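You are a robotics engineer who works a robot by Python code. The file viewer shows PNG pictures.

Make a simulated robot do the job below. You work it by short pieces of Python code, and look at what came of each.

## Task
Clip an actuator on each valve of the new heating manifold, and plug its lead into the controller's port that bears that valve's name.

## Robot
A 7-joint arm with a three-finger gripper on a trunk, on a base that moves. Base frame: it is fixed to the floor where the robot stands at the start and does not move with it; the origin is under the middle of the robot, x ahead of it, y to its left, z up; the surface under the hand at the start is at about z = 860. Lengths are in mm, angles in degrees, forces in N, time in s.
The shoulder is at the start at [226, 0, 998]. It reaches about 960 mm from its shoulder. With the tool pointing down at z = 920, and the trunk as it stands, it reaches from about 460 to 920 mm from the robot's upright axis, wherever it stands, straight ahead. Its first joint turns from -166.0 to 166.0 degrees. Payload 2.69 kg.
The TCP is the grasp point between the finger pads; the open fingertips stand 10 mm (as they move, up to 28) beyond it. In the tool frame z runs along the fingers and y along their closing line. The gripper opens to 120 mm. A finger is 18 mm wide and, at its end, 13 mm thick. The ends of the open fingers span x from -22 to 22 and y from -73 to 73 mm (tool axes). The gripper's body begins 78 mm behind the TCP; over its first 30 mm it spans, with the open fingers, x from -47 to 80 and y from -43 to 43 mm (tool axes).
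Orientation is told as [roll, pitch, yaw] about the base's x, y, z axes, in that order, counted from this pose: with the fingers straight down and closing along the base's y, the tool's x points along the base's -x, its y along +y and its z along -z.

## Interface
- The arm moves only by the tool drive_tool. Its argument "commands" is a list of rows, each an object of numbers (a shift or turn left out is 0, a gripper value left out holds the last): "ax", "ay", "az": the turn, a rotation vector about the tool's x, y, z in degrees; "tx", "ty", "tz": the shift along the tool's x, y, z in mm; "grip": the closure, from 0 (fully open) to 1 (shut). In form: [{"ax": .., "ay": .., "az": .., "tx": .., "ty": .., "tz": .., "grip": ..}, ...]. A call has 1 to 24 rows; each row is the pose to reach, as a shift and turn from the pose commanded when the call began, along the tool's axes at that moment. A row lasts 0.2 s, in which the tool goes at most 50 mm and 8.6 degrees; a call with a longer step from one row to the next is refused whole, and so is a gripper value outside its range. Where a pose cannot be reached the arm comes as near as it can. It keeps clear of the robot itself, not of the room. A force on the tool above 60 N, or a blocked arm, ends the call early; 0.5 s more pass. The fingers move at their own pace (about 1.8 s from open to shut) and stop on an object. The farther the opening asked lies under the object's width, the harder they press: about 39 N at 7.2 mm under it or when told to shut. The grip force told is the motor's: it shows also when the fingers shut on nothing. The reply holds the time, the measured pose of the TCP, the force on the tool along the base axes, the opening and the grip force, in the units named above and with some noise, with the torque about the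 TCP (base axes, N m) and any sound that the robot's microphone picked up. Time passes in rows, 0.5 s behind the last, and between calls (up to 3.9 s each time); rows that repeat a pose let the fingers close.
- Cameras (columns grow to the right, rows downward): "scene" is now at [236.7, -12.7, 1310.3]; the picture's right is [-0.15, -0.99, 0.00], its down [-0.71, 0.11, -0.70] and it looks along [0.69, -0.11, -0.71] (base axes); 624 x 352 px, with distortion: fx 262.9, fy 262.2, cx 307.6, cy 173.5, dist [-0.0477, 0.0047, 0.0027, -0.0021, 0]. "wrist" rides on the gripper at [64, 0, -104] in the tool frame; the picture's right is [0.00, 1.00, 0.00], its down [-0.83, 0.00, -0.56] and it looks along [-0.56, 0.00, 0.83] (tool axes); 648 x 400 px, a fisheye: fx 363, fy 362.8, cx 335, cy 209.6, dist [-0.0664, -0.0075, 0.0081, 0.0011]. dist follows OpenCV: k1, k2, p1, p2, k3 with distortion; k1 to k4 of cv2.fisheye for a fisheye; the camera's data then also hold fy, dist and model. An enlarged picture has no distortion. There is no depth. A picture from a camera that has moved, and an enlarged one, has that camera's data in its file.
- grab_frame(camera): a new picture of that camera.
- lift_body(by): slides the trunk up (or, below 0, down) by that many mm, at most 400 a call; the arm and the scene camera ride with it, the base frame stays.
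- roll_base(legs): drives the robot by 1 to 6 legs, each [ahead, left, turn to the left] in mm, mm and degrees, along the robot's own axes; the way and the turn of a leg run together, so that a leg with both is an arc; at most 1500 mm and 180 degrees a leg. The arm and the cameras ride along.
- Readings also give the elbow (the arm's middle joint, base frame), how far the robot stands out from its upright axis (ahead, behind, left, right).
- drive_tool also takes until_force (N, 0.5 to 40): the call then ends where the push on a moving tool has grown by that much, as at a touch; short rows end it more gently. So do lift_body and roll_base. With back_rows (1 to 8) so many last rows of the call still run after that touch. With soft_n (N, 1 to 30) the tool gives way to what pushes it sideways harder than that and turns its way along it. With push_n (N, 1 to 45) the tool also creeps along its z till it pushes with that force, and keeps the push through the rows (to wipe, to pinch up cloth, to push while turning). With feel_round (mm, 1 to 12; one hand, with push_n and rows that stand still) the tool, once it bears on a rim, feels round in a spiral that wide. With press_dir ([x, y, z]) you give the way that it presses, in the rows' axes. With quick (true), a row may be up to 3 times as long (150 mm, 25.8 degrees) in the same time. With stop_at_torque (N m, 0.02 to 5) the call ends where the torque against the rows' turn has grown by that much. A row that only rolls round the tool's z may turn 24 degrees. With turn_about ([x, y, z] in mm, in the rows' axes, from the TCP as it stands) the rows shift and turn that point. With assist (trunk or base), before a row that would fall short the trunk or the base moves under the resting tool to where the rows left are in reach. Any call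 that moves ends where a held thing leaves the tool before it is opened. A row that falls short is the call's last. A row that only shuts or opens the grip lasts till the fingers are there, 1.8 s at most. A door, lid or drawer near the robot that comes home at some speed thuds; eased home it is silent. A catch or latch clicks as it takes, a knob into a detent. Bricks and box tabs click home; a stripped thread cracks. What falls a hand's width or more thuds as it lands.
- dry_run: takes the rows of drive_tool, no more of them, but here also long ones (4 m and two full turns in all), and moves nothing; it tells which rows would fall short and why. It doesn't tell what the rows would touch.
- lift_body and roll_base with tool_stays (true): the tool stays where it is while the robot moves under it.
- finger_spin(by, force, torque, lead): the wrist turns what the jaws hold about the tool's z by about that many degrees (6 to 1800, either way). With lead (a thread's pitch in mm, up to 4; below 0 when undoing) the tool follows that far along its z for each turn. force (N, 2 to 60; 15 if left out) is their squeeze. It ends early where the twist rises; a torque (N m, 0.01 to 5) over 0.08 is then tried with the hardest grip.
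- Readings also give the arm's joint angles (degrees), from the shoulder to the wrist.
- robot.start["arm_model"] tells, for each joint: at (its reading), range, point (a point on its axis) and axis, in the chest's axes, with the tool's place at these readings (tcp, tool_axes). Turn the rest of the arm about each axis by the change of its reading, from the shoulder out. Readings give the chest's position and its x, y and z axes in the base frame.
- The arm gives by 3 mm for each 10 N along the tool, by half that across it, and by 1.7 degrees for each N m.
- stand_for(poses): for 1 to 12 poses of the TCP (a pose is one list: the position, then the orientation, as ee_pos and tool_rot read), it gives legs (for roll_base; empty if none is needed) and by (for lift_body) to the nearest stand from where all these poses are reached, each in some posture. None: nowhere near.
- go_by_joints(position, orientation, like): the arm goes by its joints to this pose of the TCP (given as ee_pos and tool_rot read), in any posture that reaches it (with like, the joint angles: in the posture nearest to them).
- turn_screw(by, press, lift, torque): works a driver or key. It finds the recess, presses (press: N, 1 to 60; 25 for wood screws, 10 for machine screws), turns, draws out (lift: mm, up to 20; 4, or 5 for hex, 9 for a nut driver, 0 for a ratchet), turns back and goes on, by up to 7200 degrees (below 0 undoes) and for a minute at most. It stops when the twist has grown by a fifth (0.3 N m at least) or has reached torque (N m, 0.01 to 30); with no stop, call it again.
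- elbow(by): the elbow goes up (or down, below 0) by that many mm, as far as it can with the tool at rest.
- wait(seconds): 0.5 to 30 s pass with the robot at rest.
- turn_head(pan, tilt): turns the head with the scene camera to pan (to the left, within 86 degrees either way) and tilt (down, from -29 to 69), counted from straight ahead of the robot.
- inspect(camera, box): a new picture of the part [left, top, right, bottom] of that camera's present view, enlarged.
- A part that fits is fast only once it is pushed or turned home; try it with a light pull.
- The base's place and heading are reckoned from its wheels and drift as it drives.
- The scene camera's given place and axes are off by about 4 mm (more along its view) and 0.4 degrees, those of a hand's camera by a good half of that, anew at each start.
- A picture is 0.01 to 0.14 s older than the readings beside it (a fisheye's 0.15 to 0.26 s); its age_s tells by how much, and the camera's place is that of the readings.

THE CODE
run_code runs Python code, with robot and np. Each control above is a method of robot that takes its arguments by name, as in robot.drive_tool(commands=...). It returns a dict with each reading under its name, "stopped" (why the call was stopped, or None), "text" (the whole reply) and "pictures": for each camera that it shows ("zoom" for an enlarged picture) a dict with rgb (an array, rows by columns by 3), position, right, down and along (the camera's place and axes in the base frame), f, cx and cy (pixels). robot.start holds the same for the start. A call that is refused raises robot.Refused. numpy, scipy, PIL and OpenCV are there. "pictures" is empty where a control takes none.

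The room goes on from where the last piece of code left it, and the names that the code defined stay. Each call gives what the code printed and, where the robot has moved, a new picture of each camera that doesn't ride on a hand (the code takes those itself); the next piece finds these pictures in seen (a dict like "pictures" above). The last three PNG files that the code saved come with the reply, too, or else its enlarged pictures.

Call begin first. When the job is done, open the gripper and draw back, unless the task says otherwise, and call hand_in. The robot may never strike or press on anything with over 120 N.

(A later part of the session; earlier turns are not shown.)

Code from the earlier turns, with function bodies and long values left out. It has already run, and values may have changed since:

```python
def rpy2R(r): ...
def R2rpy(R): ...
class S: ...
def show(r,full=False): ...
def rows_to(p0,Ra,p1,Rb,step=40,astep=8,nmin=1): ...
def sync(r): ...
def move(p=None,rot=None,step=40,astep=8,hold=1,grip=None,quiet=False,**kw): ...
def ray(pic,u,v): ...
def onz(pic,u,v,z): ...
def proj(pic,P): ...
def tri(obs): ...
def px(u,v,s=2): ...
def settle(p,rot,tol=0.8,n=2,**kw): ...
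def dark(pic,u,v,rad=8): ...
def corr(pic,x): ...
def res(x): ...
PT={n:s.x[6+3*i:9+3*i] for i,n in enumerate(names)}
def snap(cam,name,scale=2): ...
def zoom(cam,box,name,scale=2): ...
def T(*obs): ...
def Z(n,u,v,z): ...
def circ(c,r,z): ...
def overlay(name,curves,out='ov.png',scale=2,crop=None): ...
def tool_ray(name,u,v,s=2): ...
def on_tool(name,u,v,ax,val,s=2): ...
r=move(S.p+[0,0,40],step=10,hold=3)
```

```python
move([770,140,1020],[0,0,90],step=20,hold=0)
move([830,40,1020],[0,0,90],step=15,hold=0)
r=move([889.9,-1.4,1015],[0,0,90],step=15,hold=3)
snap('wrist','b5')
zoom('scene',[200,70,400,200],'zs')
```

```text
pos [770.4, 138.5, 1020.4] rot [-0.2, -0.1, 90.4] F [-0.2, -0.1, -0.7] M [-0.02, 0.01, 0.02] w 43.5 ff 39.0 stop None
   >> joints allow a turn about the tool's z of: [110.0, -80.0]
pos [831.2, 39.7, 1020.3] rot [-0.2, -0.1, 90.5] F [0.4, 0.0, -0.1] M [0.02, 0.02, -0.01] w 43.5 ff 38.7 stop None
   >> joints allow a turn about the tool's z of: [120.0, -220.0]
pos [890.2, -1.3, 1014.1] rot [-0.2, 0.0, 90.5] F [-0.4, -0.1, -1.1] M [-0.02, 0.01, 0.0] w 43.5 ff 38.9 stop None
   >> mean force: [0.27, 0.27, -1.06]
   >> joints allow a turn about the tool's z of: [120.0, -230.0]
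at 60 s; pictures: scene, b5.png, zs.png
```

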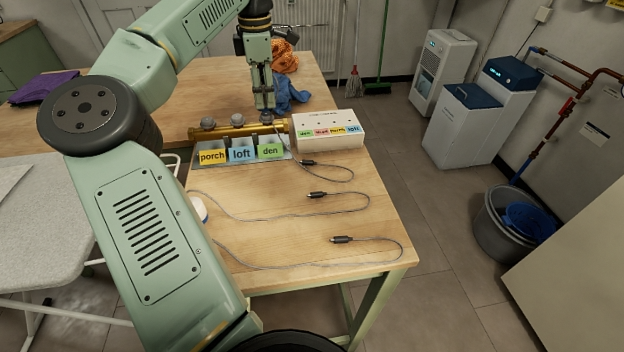

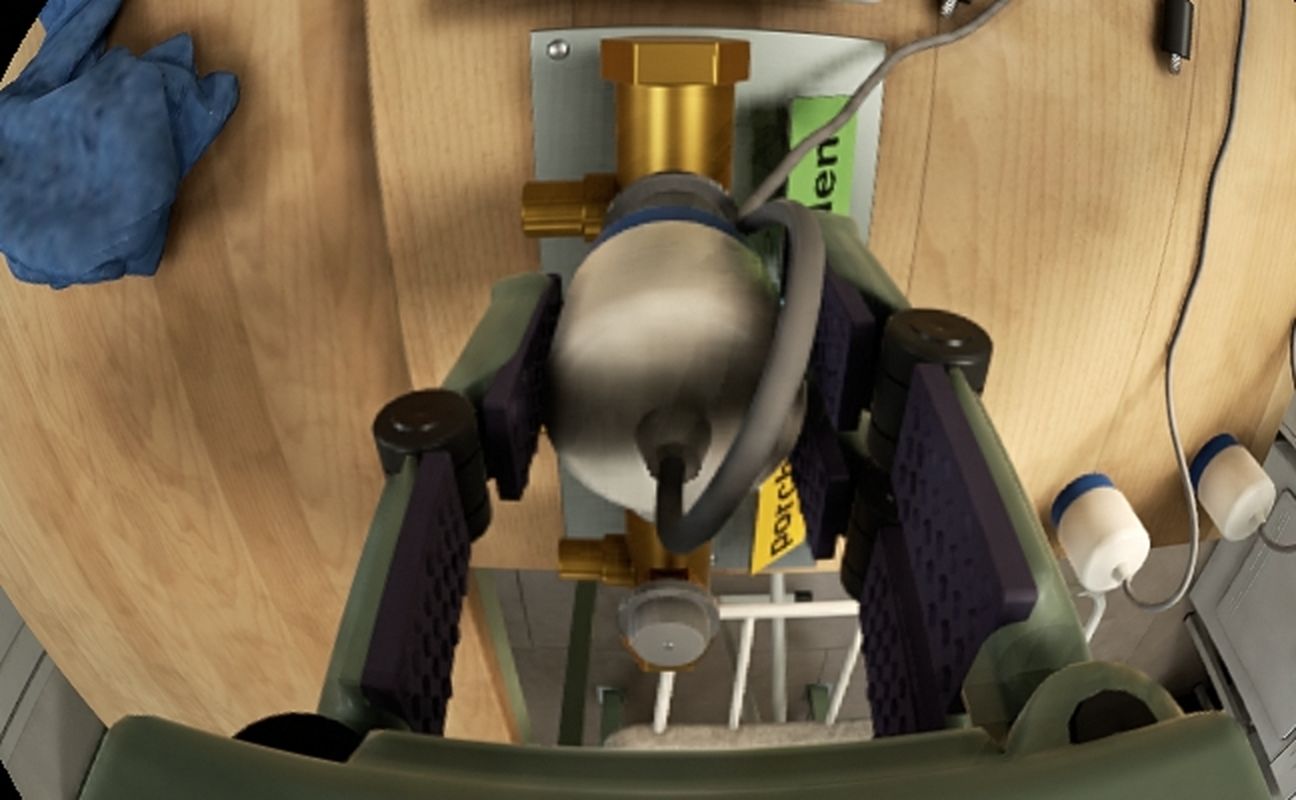

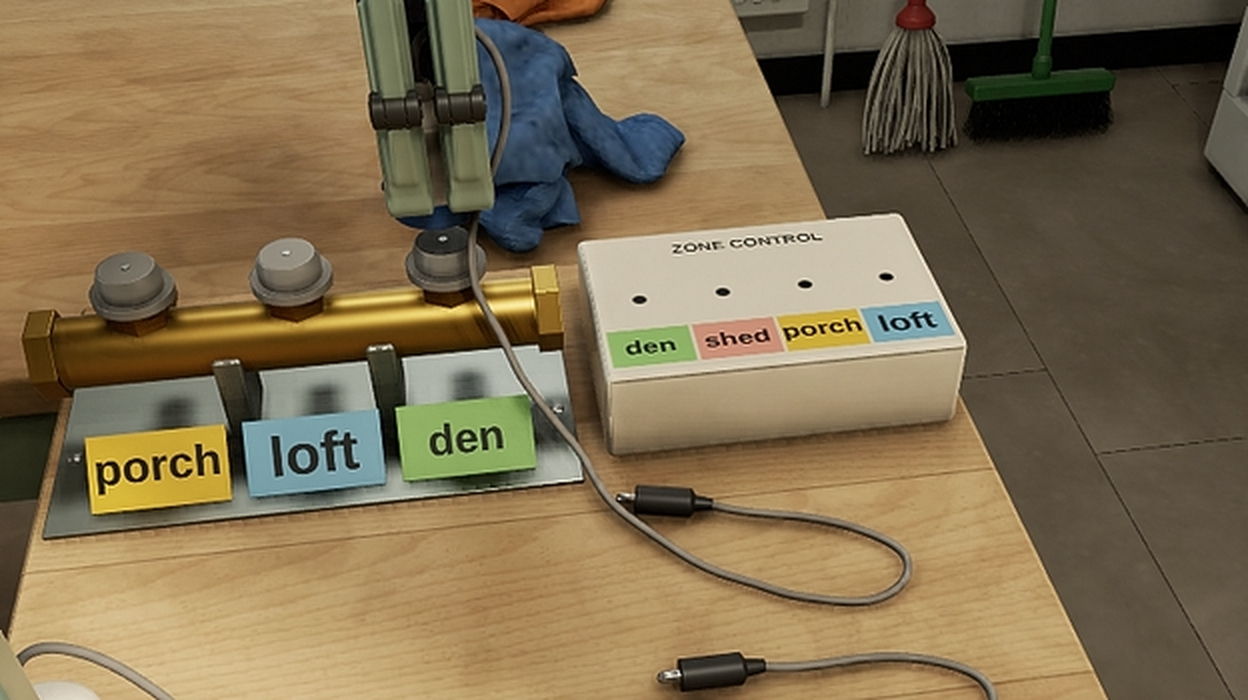

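```python
r=move([889.9,-1.4,1001],[0,0,90],step=4,hold=3,until_force=5)
snap('wrist','b6')
zoom('scene',[235,85,305,145],'zs')
```

```text
pos [890.6, -0.9, 1001.0] rot [-0.2, 0.0, 90.4] F [-1.0, 0.5, -0.2] M [0.03, 0.0, -0.01] w 43.5 ff 39.0 stop None
   >> mean force: [-0.29, -0.07, -1.38]
   >> joints allow a turn about the tool's z of: [120.0, -230.0]
at 62 s; pictures: scene, b6.png, zs.png
```

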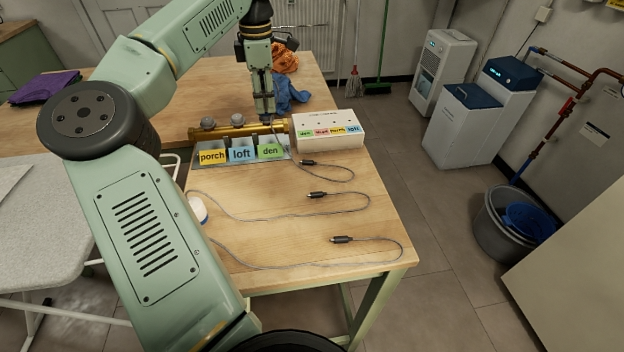

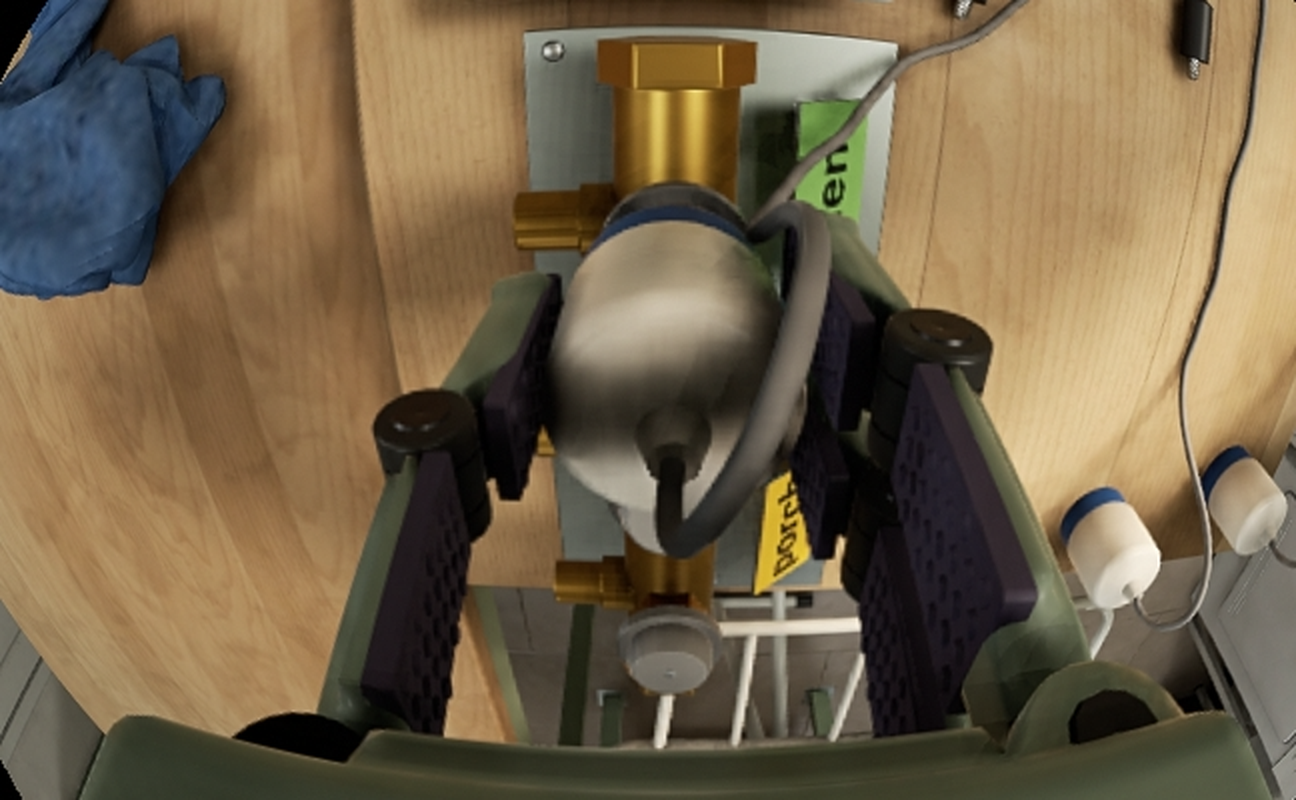

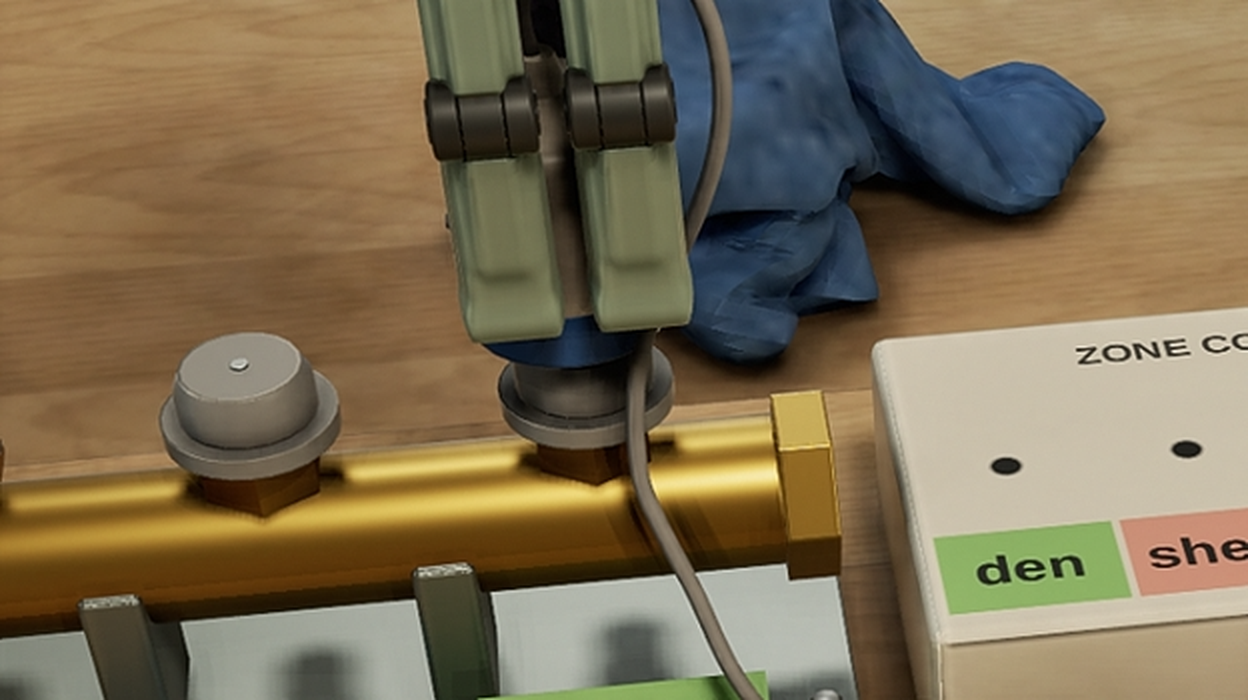

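```python
r=move([889.9,-1.4,982],[0,0,90],step=1,hold=2,until_force=8)
snap('wrist','b6')
zoom('scene',[235,85,305,145],'zs')
```

```text
pos [890.3, -2.5, 984.9] rot [-0.1, 0.0, 90.5] F [-3.2, -2.1, 5.9] M [-0.02, 0.13, 0.02] w 43.5 ff 38.7 stop None
   >> mean force: [-2.28, -2.84, 5.36]
   >> joints allow a turn about the tool's z of: [120.0, -230.0]
   >> heard: snap
at 66 s; pictures: scene, b6.png, zs.png
```

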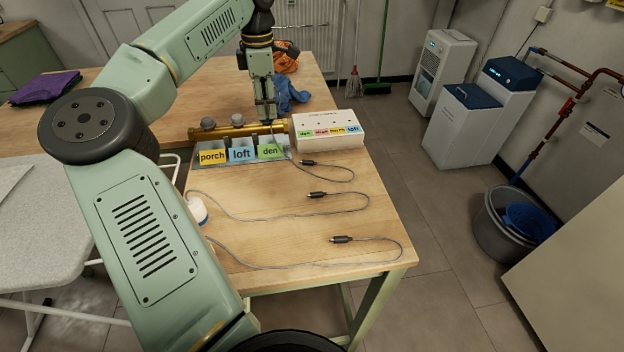

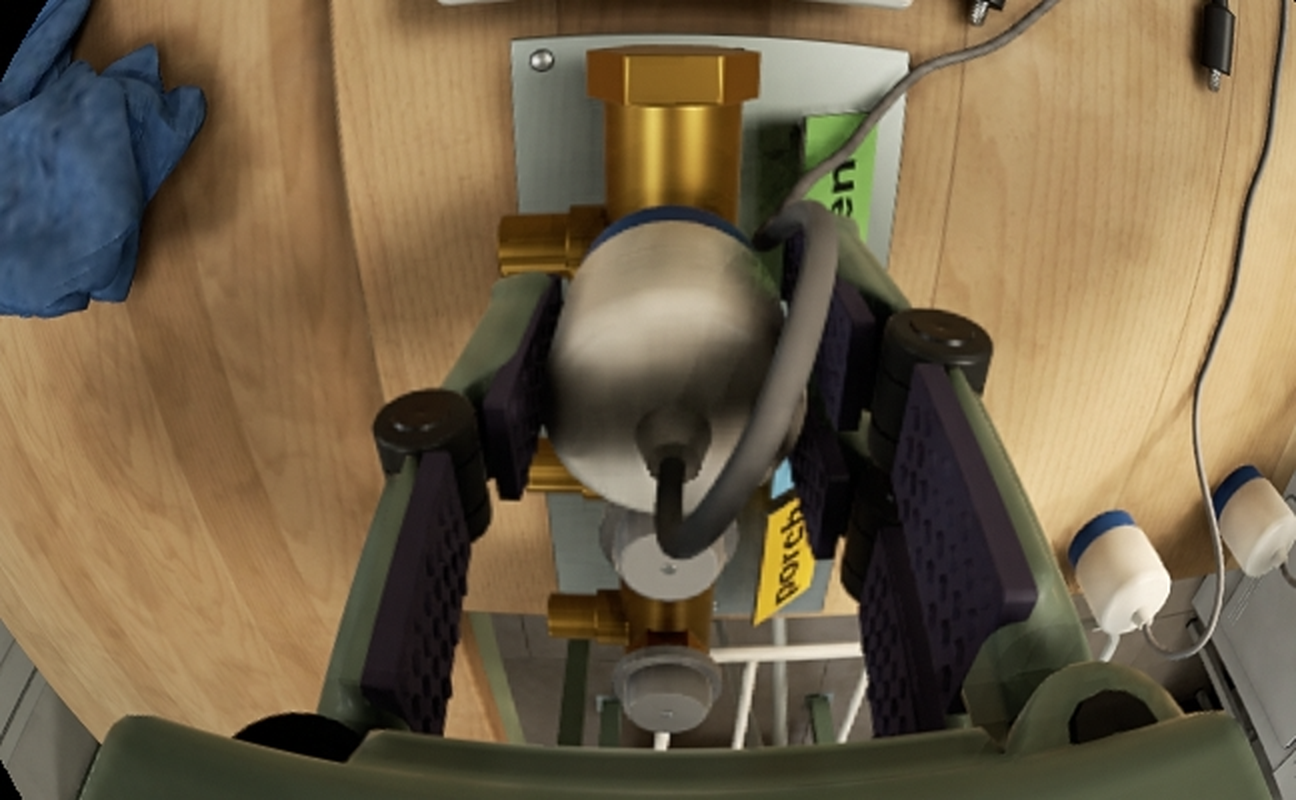

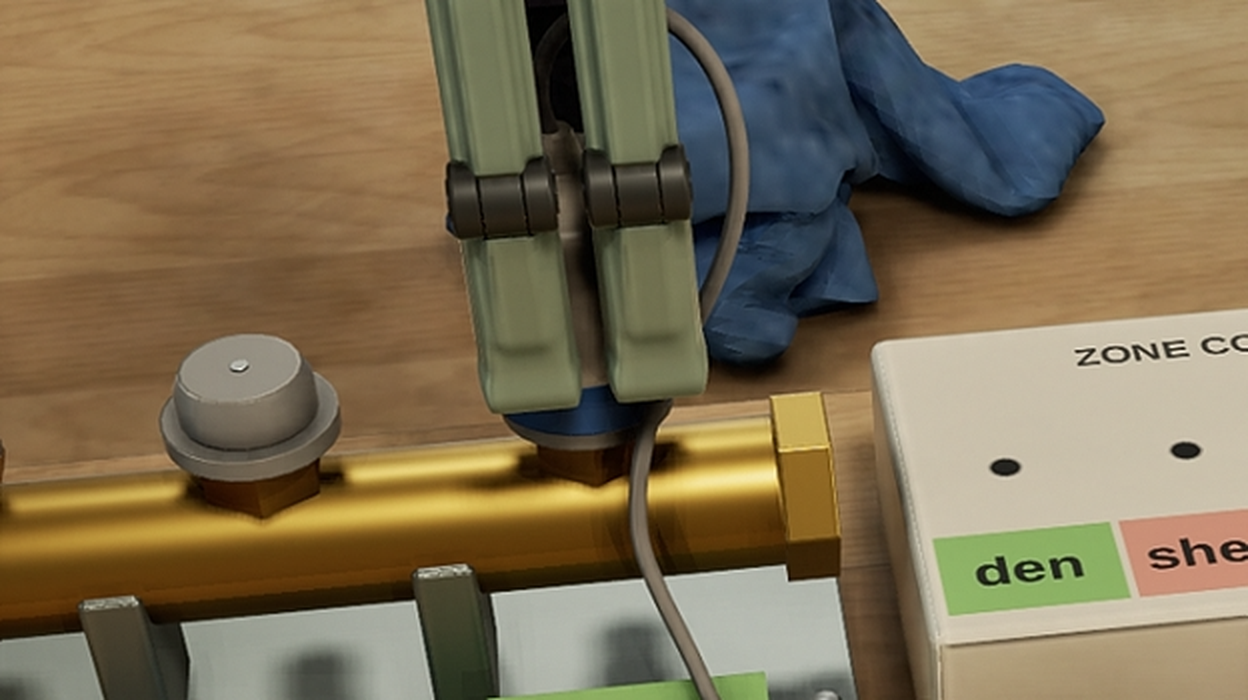

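```python
r=move(S.p+[0,0,-3],step=1,hold=2,until_force=12)
r=move(S.p+[0,0,4],step=1,hold=2)
r=move(S.p+[0,0,3],step=0.7,hold=3,until_force=5)
print(S.p)
```

```text
pos [890.2, -2.5, 984.9] rot [-0.2, 0.0, 90.5] F [1.4, -3.2, 10.4] M [0.03, 0.19, 0.02] w 43.5 ff 38.7 stop None
   >> mean force: [1.66, -2.9, 9.61]
   >> joints allow a turn about the tool's z of: [120.0, -230.0]
pos [890.3, -2.5, 984.9] rot [-0.1, 0.0, 90.5] F [0.2, -2.7, 4.3] M [-0.02, 0.1, 0.0] w 43.5 ff 39.6 stop None
   >> mean force: [-0.26, -2.89, 3.09]
   >> joints allow a turn about the tool's z of: [120.0, -230.0]
pos [890.3, -2.5, 984.9] rot [-0.1, 0.1, 90.5] F [-0.6, -2.5, -3.6] M [-0.05, 0.02, 0.02] w 43.5 ff 38.6 stop None
   >> mean force: [-0.79, -3.16, -2.38]
   >> joints allow a turn about the tool's z of: [120.0, -230.0]
[889.9  -1.4 986. ]
at 71 s; pictures: scene
```

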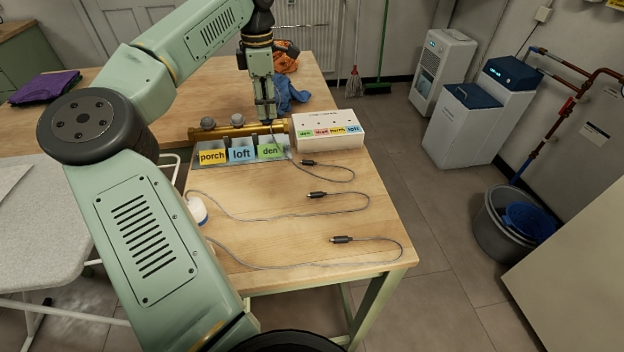

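```python
r=move(S.p+[0,0,2.2],step=0.7,hold=3)
zpull=r['ee_pos'][2]
r=move(S.p+[0,-0.8,-3],step=1,hold=2)
if zpull<985.6:
    r=move(grip=0.45,hold=4); sync(r)
    r=move(S.p+[0,0,100],step=8,hold=2,until_force=6)
    snap('wrist','b7')
    zoom('scene',[200,70,400,200],'zs')
```

```text
pos [890.3, -2.5, 984.9] rot [-0.1, 0.1, 90.5] F [-3.3, -2.9, -8.6] M [-0.13, -0.05, 0.02] w 43.5 ff 38.7 stop None
   >> mean force: [-3.01, -3.69, -8.24]
   >> joints allow a turn about the tool's z of: [120.0, -230.0]
pos [890.3, -2.5, 984.9] rot [-0.1, 0.1, 90.5] F [-5.1, -2.8, -2.2] M [-0.13, 0.02, 0.04] w 43.5 ff 38.9 stop None
   >> mean force: [-4.29, -2.7, -2.17]
   >> joints allow a turn about the tool's z of: [120.0, -230.0]
pos [890.3, -2.2, 984.8] rot [-0.1, 0.1, 90.4] F [-0.2, -0.1, 0.4] M [-0.01, 0.04, -0.02] w 66.4 ff 0.0 stop None
   >> mean force: [-0.05, -0.27, 0.24]
   >> joints allow a turn about the tool's z of: [120.0, -230.0]
pos [891.2, -2.5, 1085.5] rot [-0.1, 0.1, 90.4] F [0.0, 0.4, 0.1] M [0.0, 0.0, -0.02] w 66.4 ff 0.1 stop None
   >> mean force: [-0.67, -0.14, -0.28]
   >> joints allow a turn about the tool's z of: [110.0, -230.0]
at 80 s; pictures: scene, b7.png, zs.png
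```

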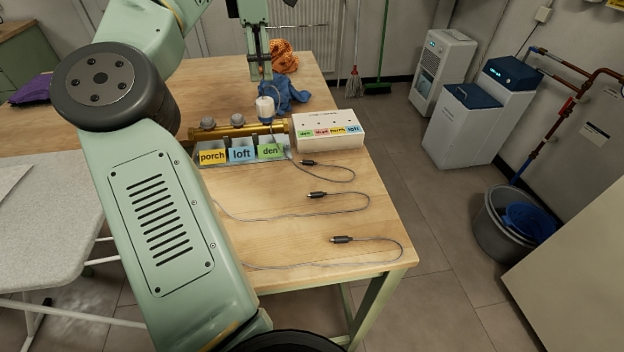

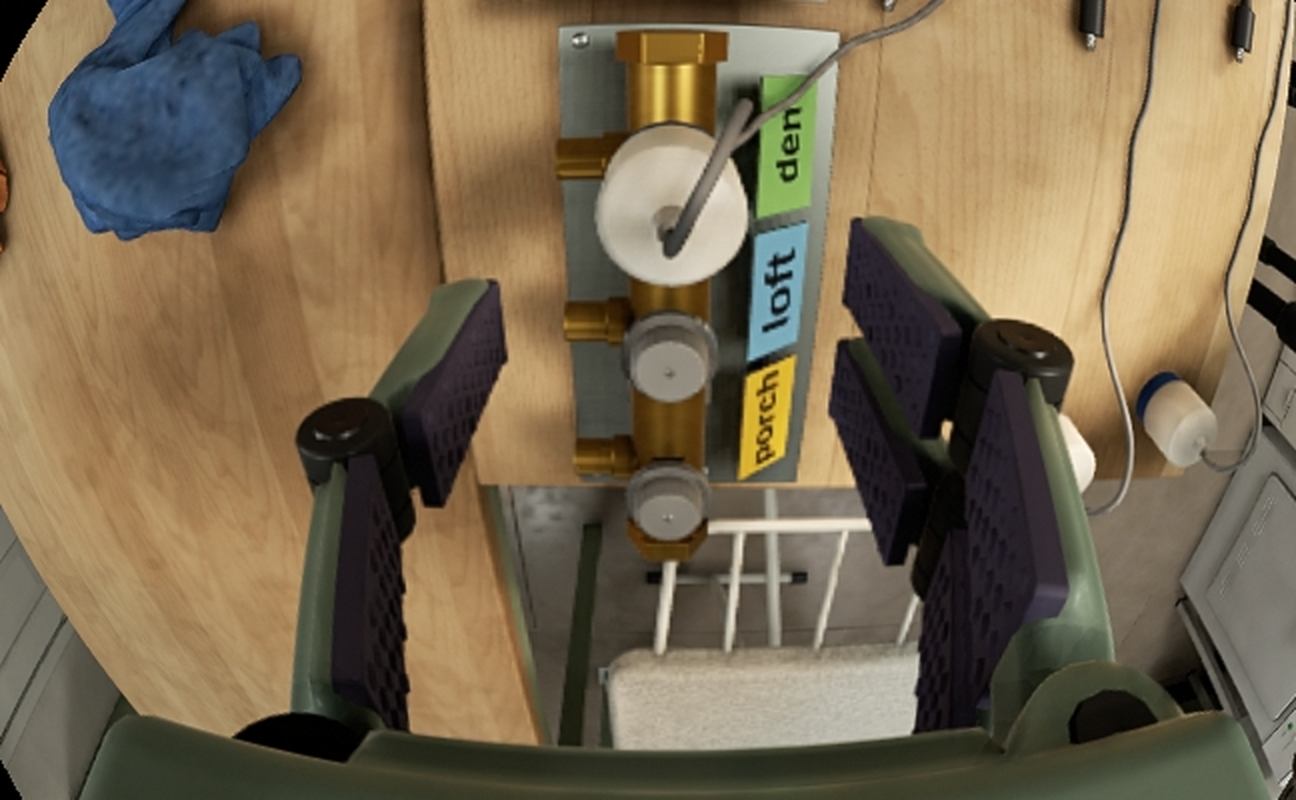

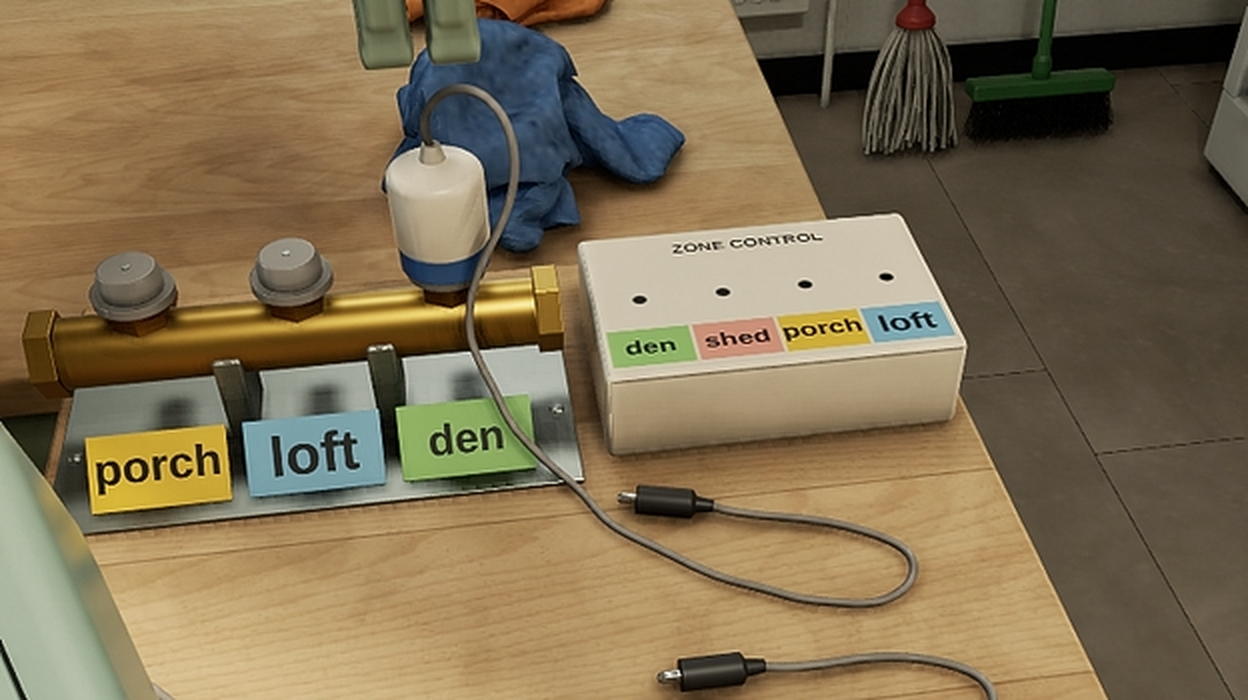

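```python
print('B',T(('a0',633,377),('a1',742,497),('b2',1133,507),('b4',1060,400)))
print('A',T(('a0',699,579),('b0',1219,240),('b7',1204,452)))
move([800,100,1085],[0,0,90],hold=0,quiet=True)
move([664,159.5,1020],[0,0,90],hold=0,quiet=True)
r=move([664,159.5,950],[0,0,90],step=15,hold=3)
snap('wrist','b1')
overlay('b1',[circ([664,159.5],22,860),circ([664,159.5],22,906)],'b1.png',2)
```

```text
B (array([664.02, 160.58, 919.52]), [0.54, 0.14, 0.76, 0.76])
A (array([565.92, 134.5 , 921.53]), [0.78, 0.82, 0.32])
pos [665.0, 159.4, 950.8] rot [0.0, -0.1, 89.8] F [-0.1, 1.4, 0.2] M [0.02, 0.03, -0.01] w 66.4 ff 0.1 stop None
   >> mean force: [-0.14, -0.14, 0.08]
   >> joints allow a turn about the tool's z of: [120.0, -40.0]
at 84 s; pictures: scene, b1.png
```

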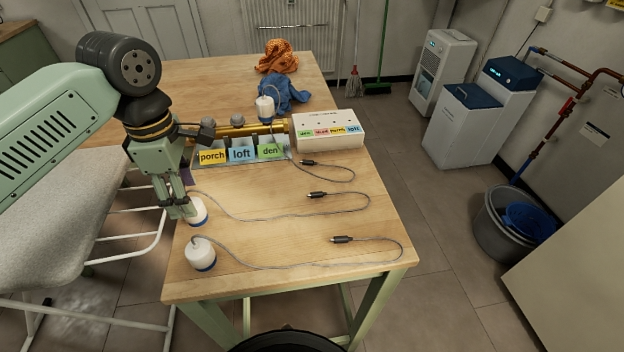

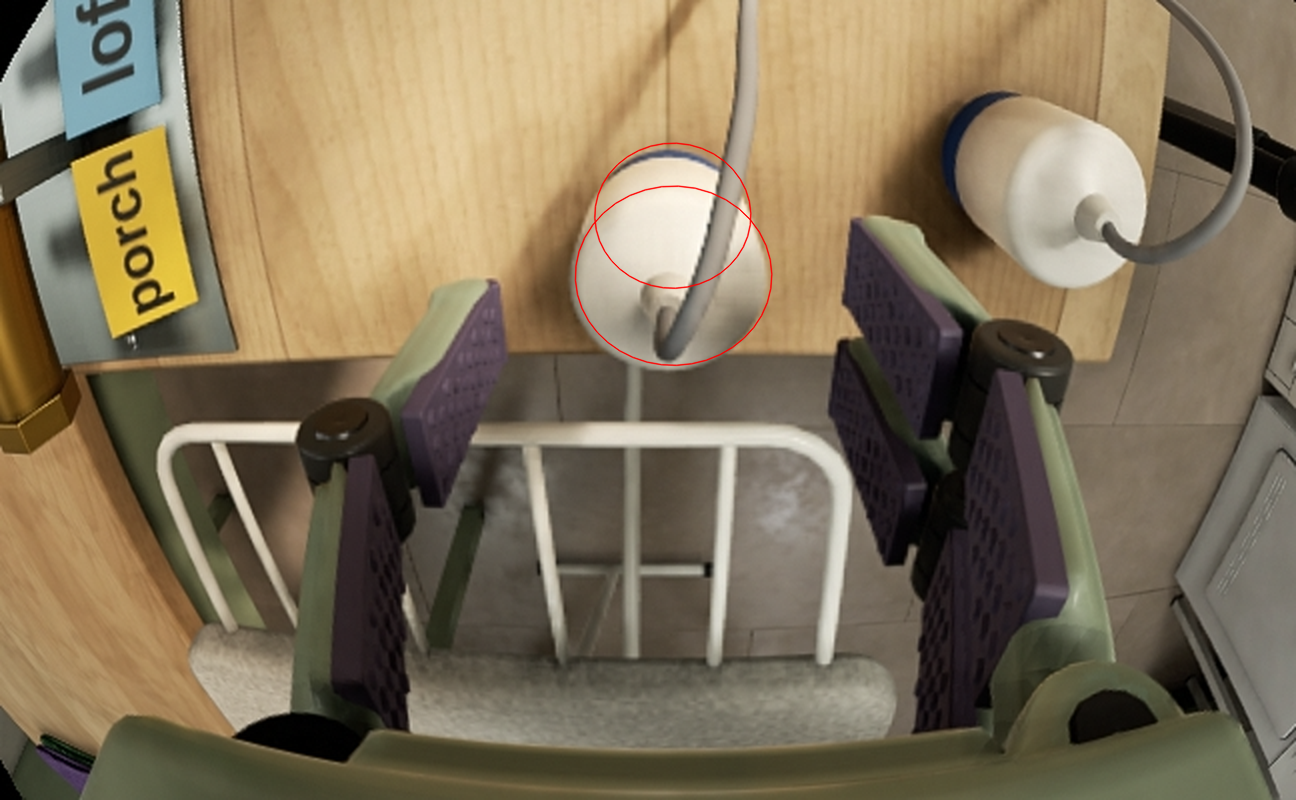

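```python
r=move([664.3,160.3,902],[0,0,90],step=8,hold=3,until_force=6)
if not r['stopped']:
    r=move(grip=0.58,hold=2,quiet=True); r=move(grip=0.75,hold=4); zgrip=r['ee_pos'][2]
    snap('wrist','b3')
    move([664.3,160.3,960],step=15,hold=0,quiet=True)
    move([720,170,1008],step=15,hold=0,quiet=True)
    move([790,170,1008],step=12,hold=2)
    zoom('scene',[200,110,400,230],'zs')
```

```text
pos [666.3, 160.6, 902.0] rot [0.0, -0.1, 89.8] F [1.4, -0.2, -0.1] M [0.01, -0.03, -0.03] w 66.4 ff 0.1 stop None
   >> mean force: [0.11, -0.21, 0.53]
   >> joints allow a turn about the tool's z of: [120.0, -80.0]
pos [666.3, 160.6, 902.2] rot [0.0, -0.1, 89.8] F [-1.0, 0.4, 0.4] M [-0.01, -0.07, 0.03] w 43.1 ff 39.2 stop None
   >> mean force: [-0.15, -0.17, 0.44]
   >> joints allow a turn about the tool's z of: [120.0, -80.0]
pos [789.8, 169.0, 1008.4] rot [0.1, 0.0, 89.9] F [0.3, -0.4, -0.8] M [0.02, 0.0, 0.0] w 43.1 ff 39.3 stop None
   >> mean force: [0.54, 0.21, -1.29]
   >> joints allow a turn about the tool's z of: [110.0, -100.0]
at 94 s; pictures: scene, b3.png, zs.png
```

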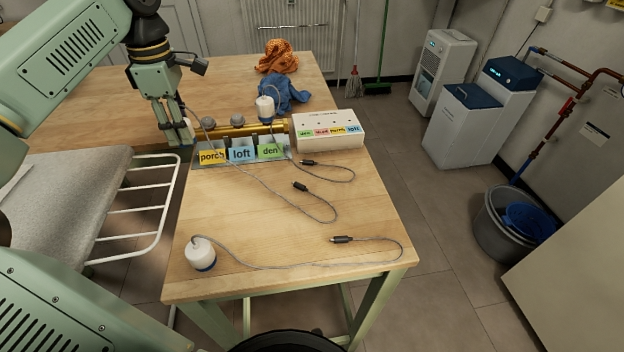

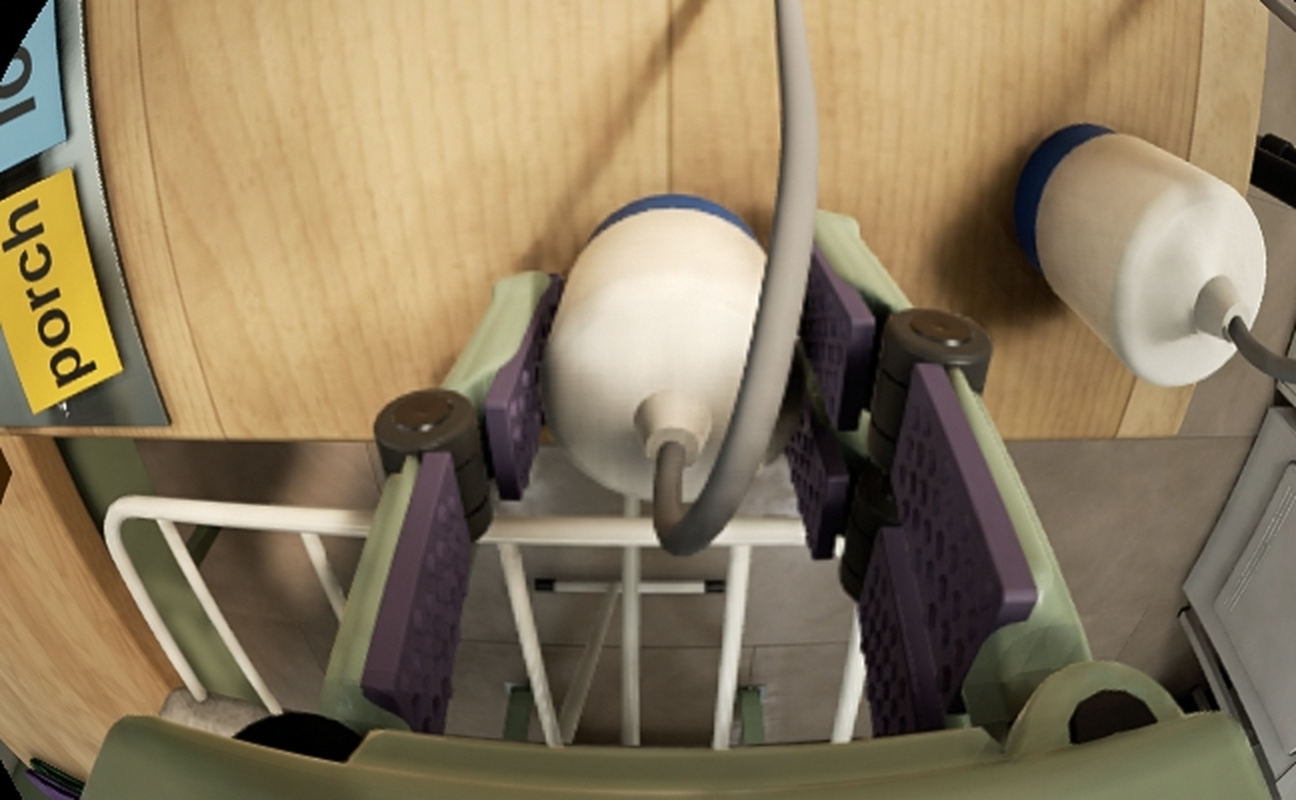

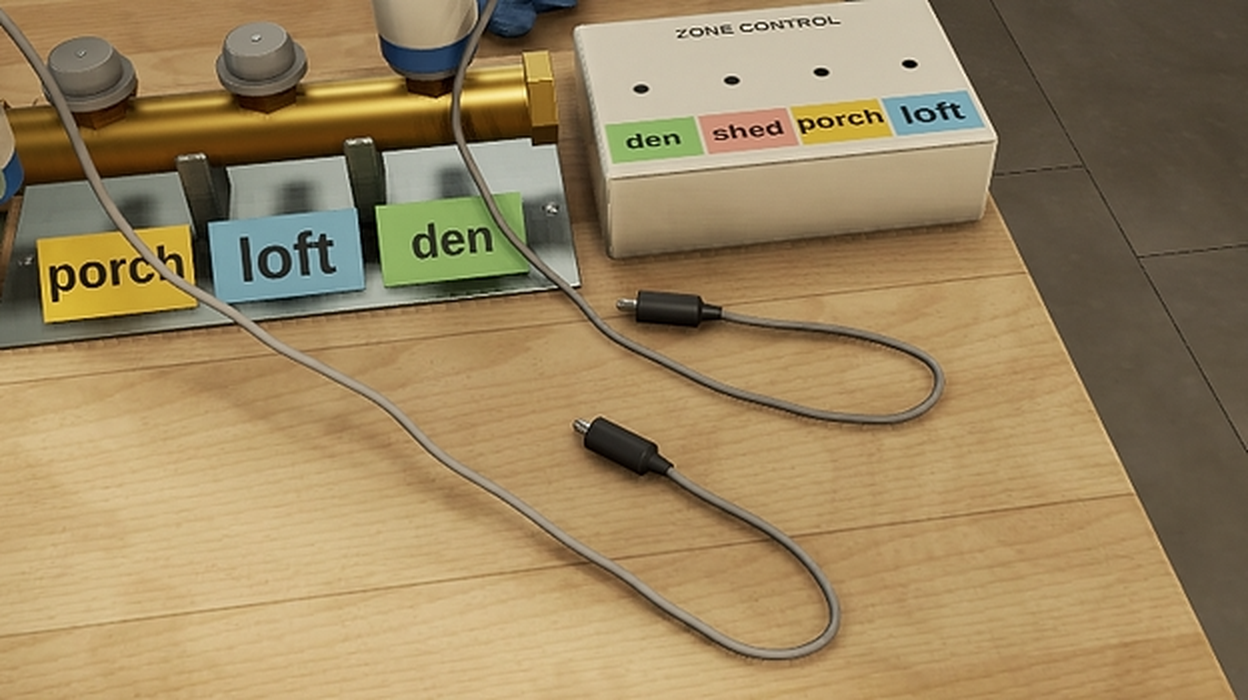

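```python
refboot=on_tool('b4',673,461,2,901.7-919.5); refrim=on_tool('b4',672,206,2,41.7-2)
bb=on_tool('b3',672,445,2,902.2-919.5); br=on_tool('b3',672,195,2,42.2-2)
print(refboot,refrim,bb,br)
off=(bb-refboot+br-refrim)/2; off[2]=0; print(off)
tgt=PT['vloft']+np.array([0.3,-1.0,0])-rpy2R([0,0,90])@off; print(tgt)
move([840,100,1008],[0,0,90],step=12,hold=0,quiet=True)
r=move([tgt[0],tgt[1],1006],[0,0,90],step=8,hold=3,until_force=6)
snap('wrist','b5')
zoom('scene',[190,80,390,210],'zs')
```

```text
[ -0.15   0.38 -17.8 ] [20.99  0.21 39.7 ] [ -0.79   1.65 -17.3 ] [20.71  1.62 40.2 ]
[-0.46  1.34  0.  ]
[891.27  69.23 955.73]
pos [891.0, 68.2, 1007.5] rot [0.1, 0.0, 89.9] F [0.0, 0.0, -1.7] M [-0.02, -0.01, 0.0] w 43.1 ff 38.9 stop None
   >> mean force: [-0.28, 0.05, -1.28]
   >> joints allow a turn about the tool's z of: [110.0, -240.0]
at 100 s; pictures: scene, b5.png, zs.png
```

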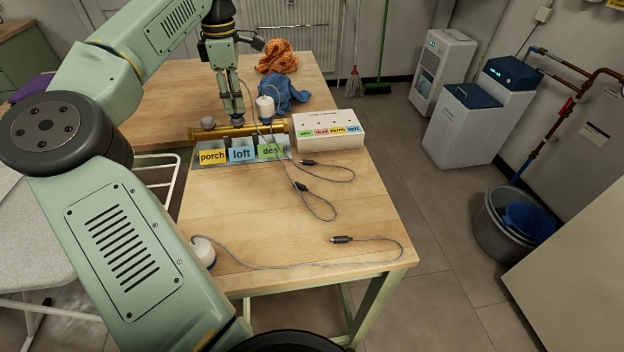

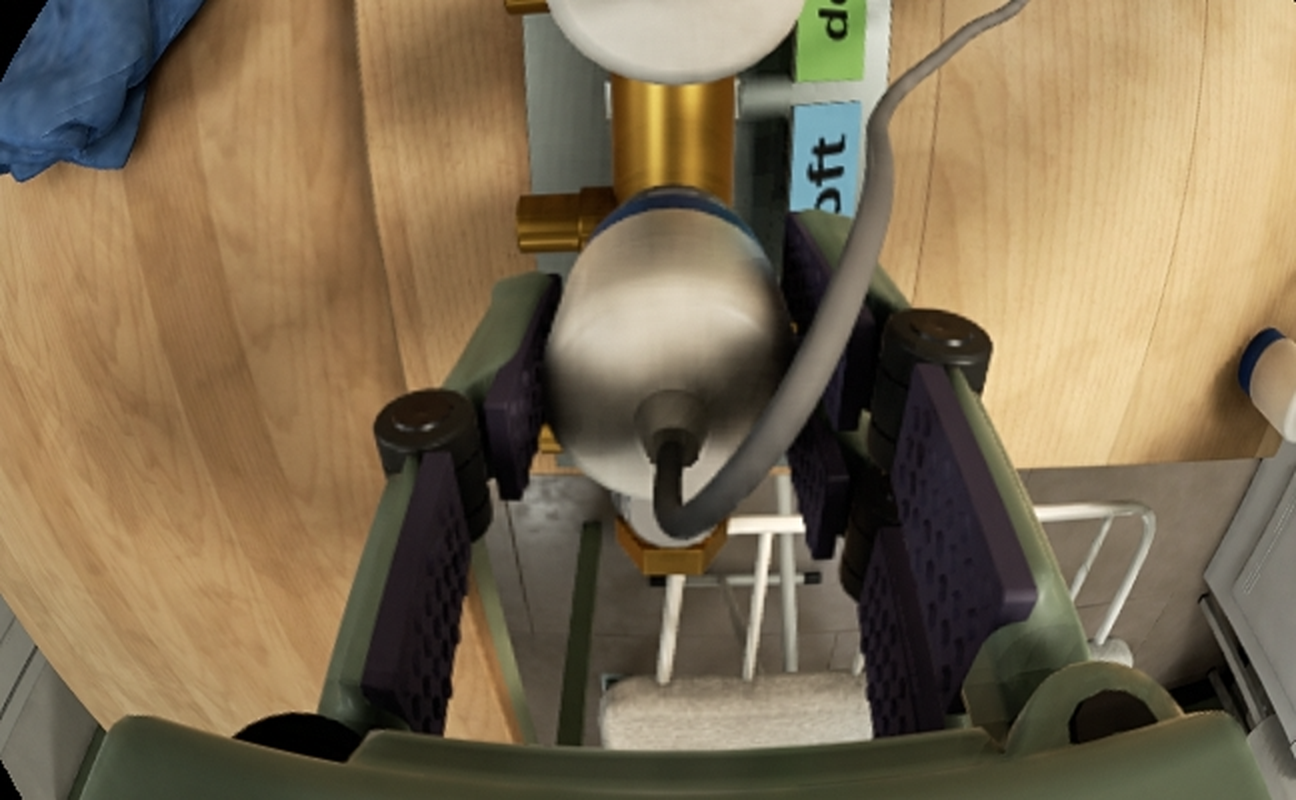

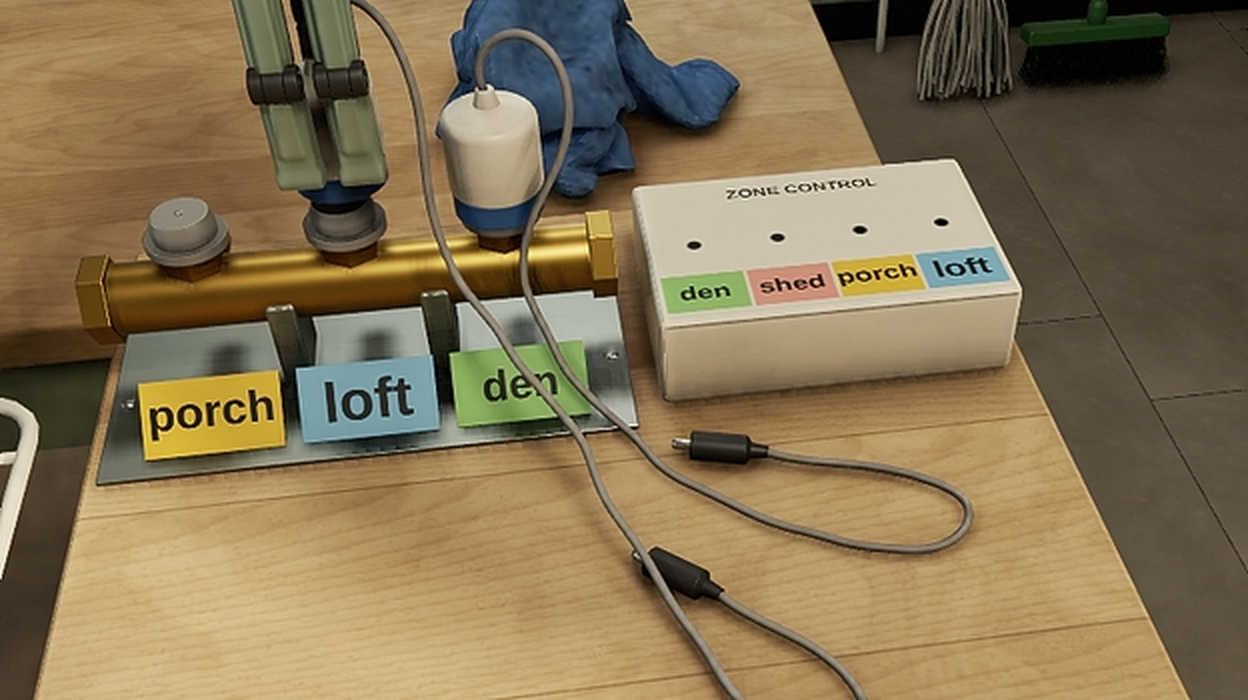

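```python
move([850,130,1008],step=15,hold=0,quiet=True)
move([795,205,1008],step=12,hold=2)
zoom('scene',[190,100,390,230],'zs0')
move([850,150,1008],step=12,hold=0,quiet=True)
r=move([tgt[0],tgt[1],1004],[0,0,90],step=8,hold=3,until_force=6)
zoom('scene',[190,100,390,230],'zs')
```

```text
pos [796.6, 205.5, 1010.1] rot [0.4, 0.0, 89.8] F [-0.2, 0.1, -0.7] M [0.0, -0.02, -0.01] w 43.1 ff 37.9 stop None
   >> mean force: [-0.18, 0.36, -0.67]
   >> joints allow a turn about the tool's z of: [100.0, -110.0]
pos [891.0, 68.9, 1004.9] rot [0.0, -0.1, 89.8] F [0.1, 0.1, -1.4] M [-0.03, 0.03, -0.02] w 43.1 ff 39.1 stop None
   >> mean force: [0.19, -0.21, -1.09]
   >> joints allow a turn about the tool's z of: [110.0, -240.0]
at 109 s; pictures: scene, zs0.png, zs.png
```

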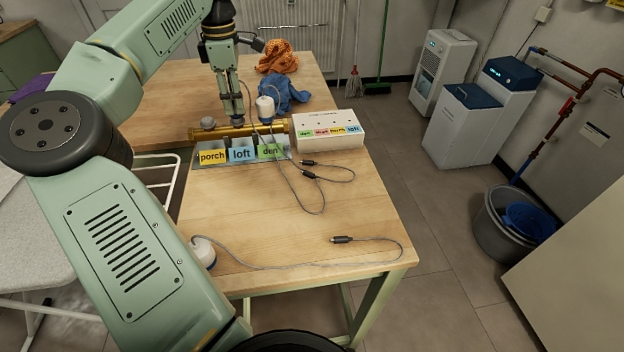

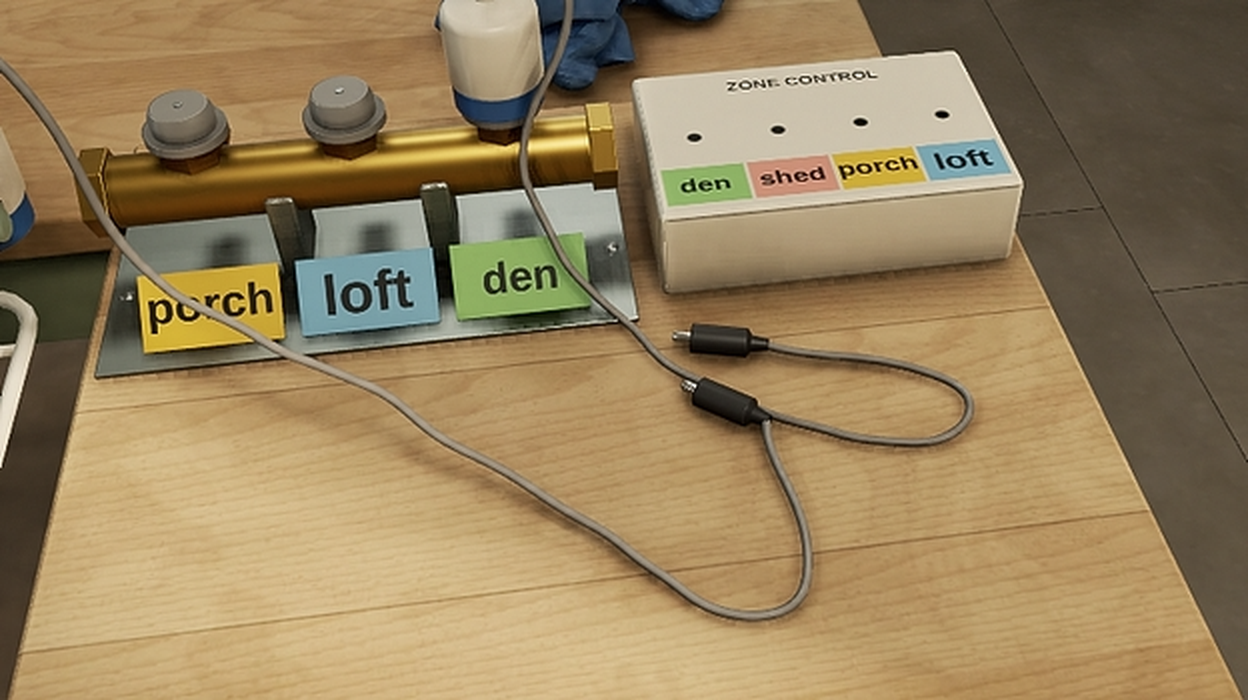

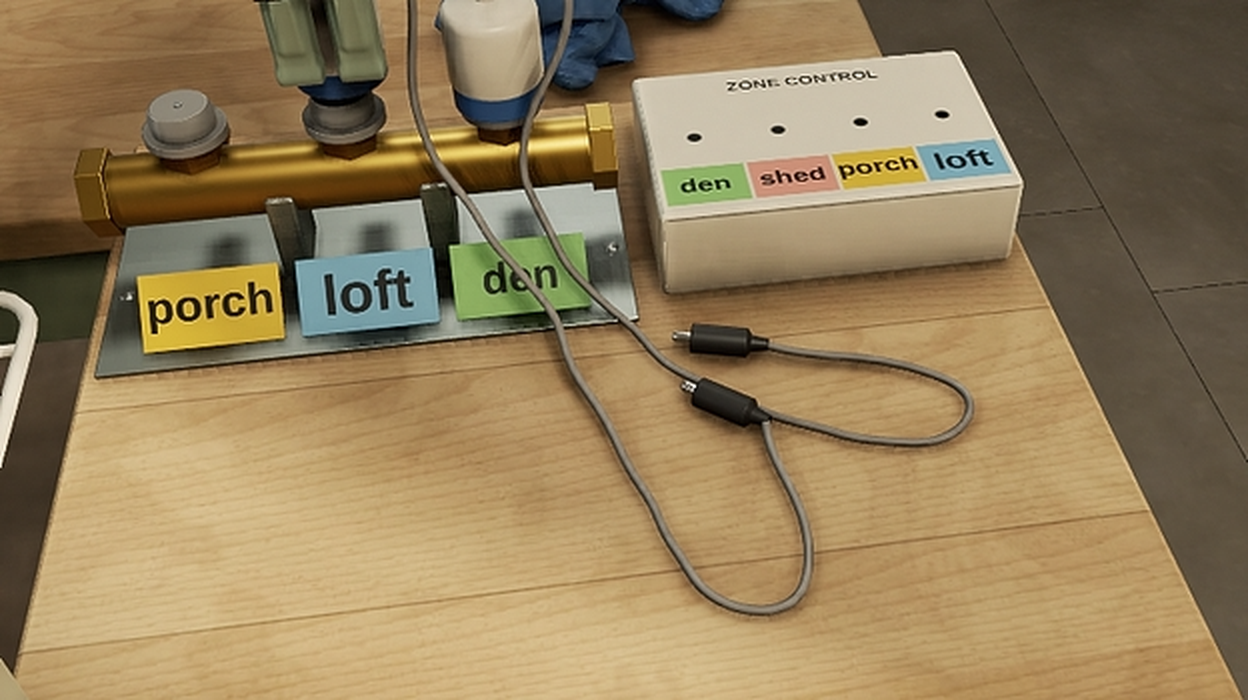

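```python
r=move([tgt[0],tgt[1],982.3],[0,0,90],step=1,hold=2,until_force=10)
snap('wrist','b6')
zoom('scene',[205,85,285,145],'zs')
```

```text
pos [890.2, 71.8, 985.2] rot [-0.1, -0.1, 89.9] F [-2.0, 6.5, 3.6] M [0.05, -0.09, 0.0] w 43.1 ff 39.3 stop None
   >> mean force: [-2.64, 5.61, 3.86]
   >> joints allow a turn about the tool's z of: [110.0, -230.0]
   >> heard: snap
at 114 s; pictures: scene, b6.png, zs.png
```

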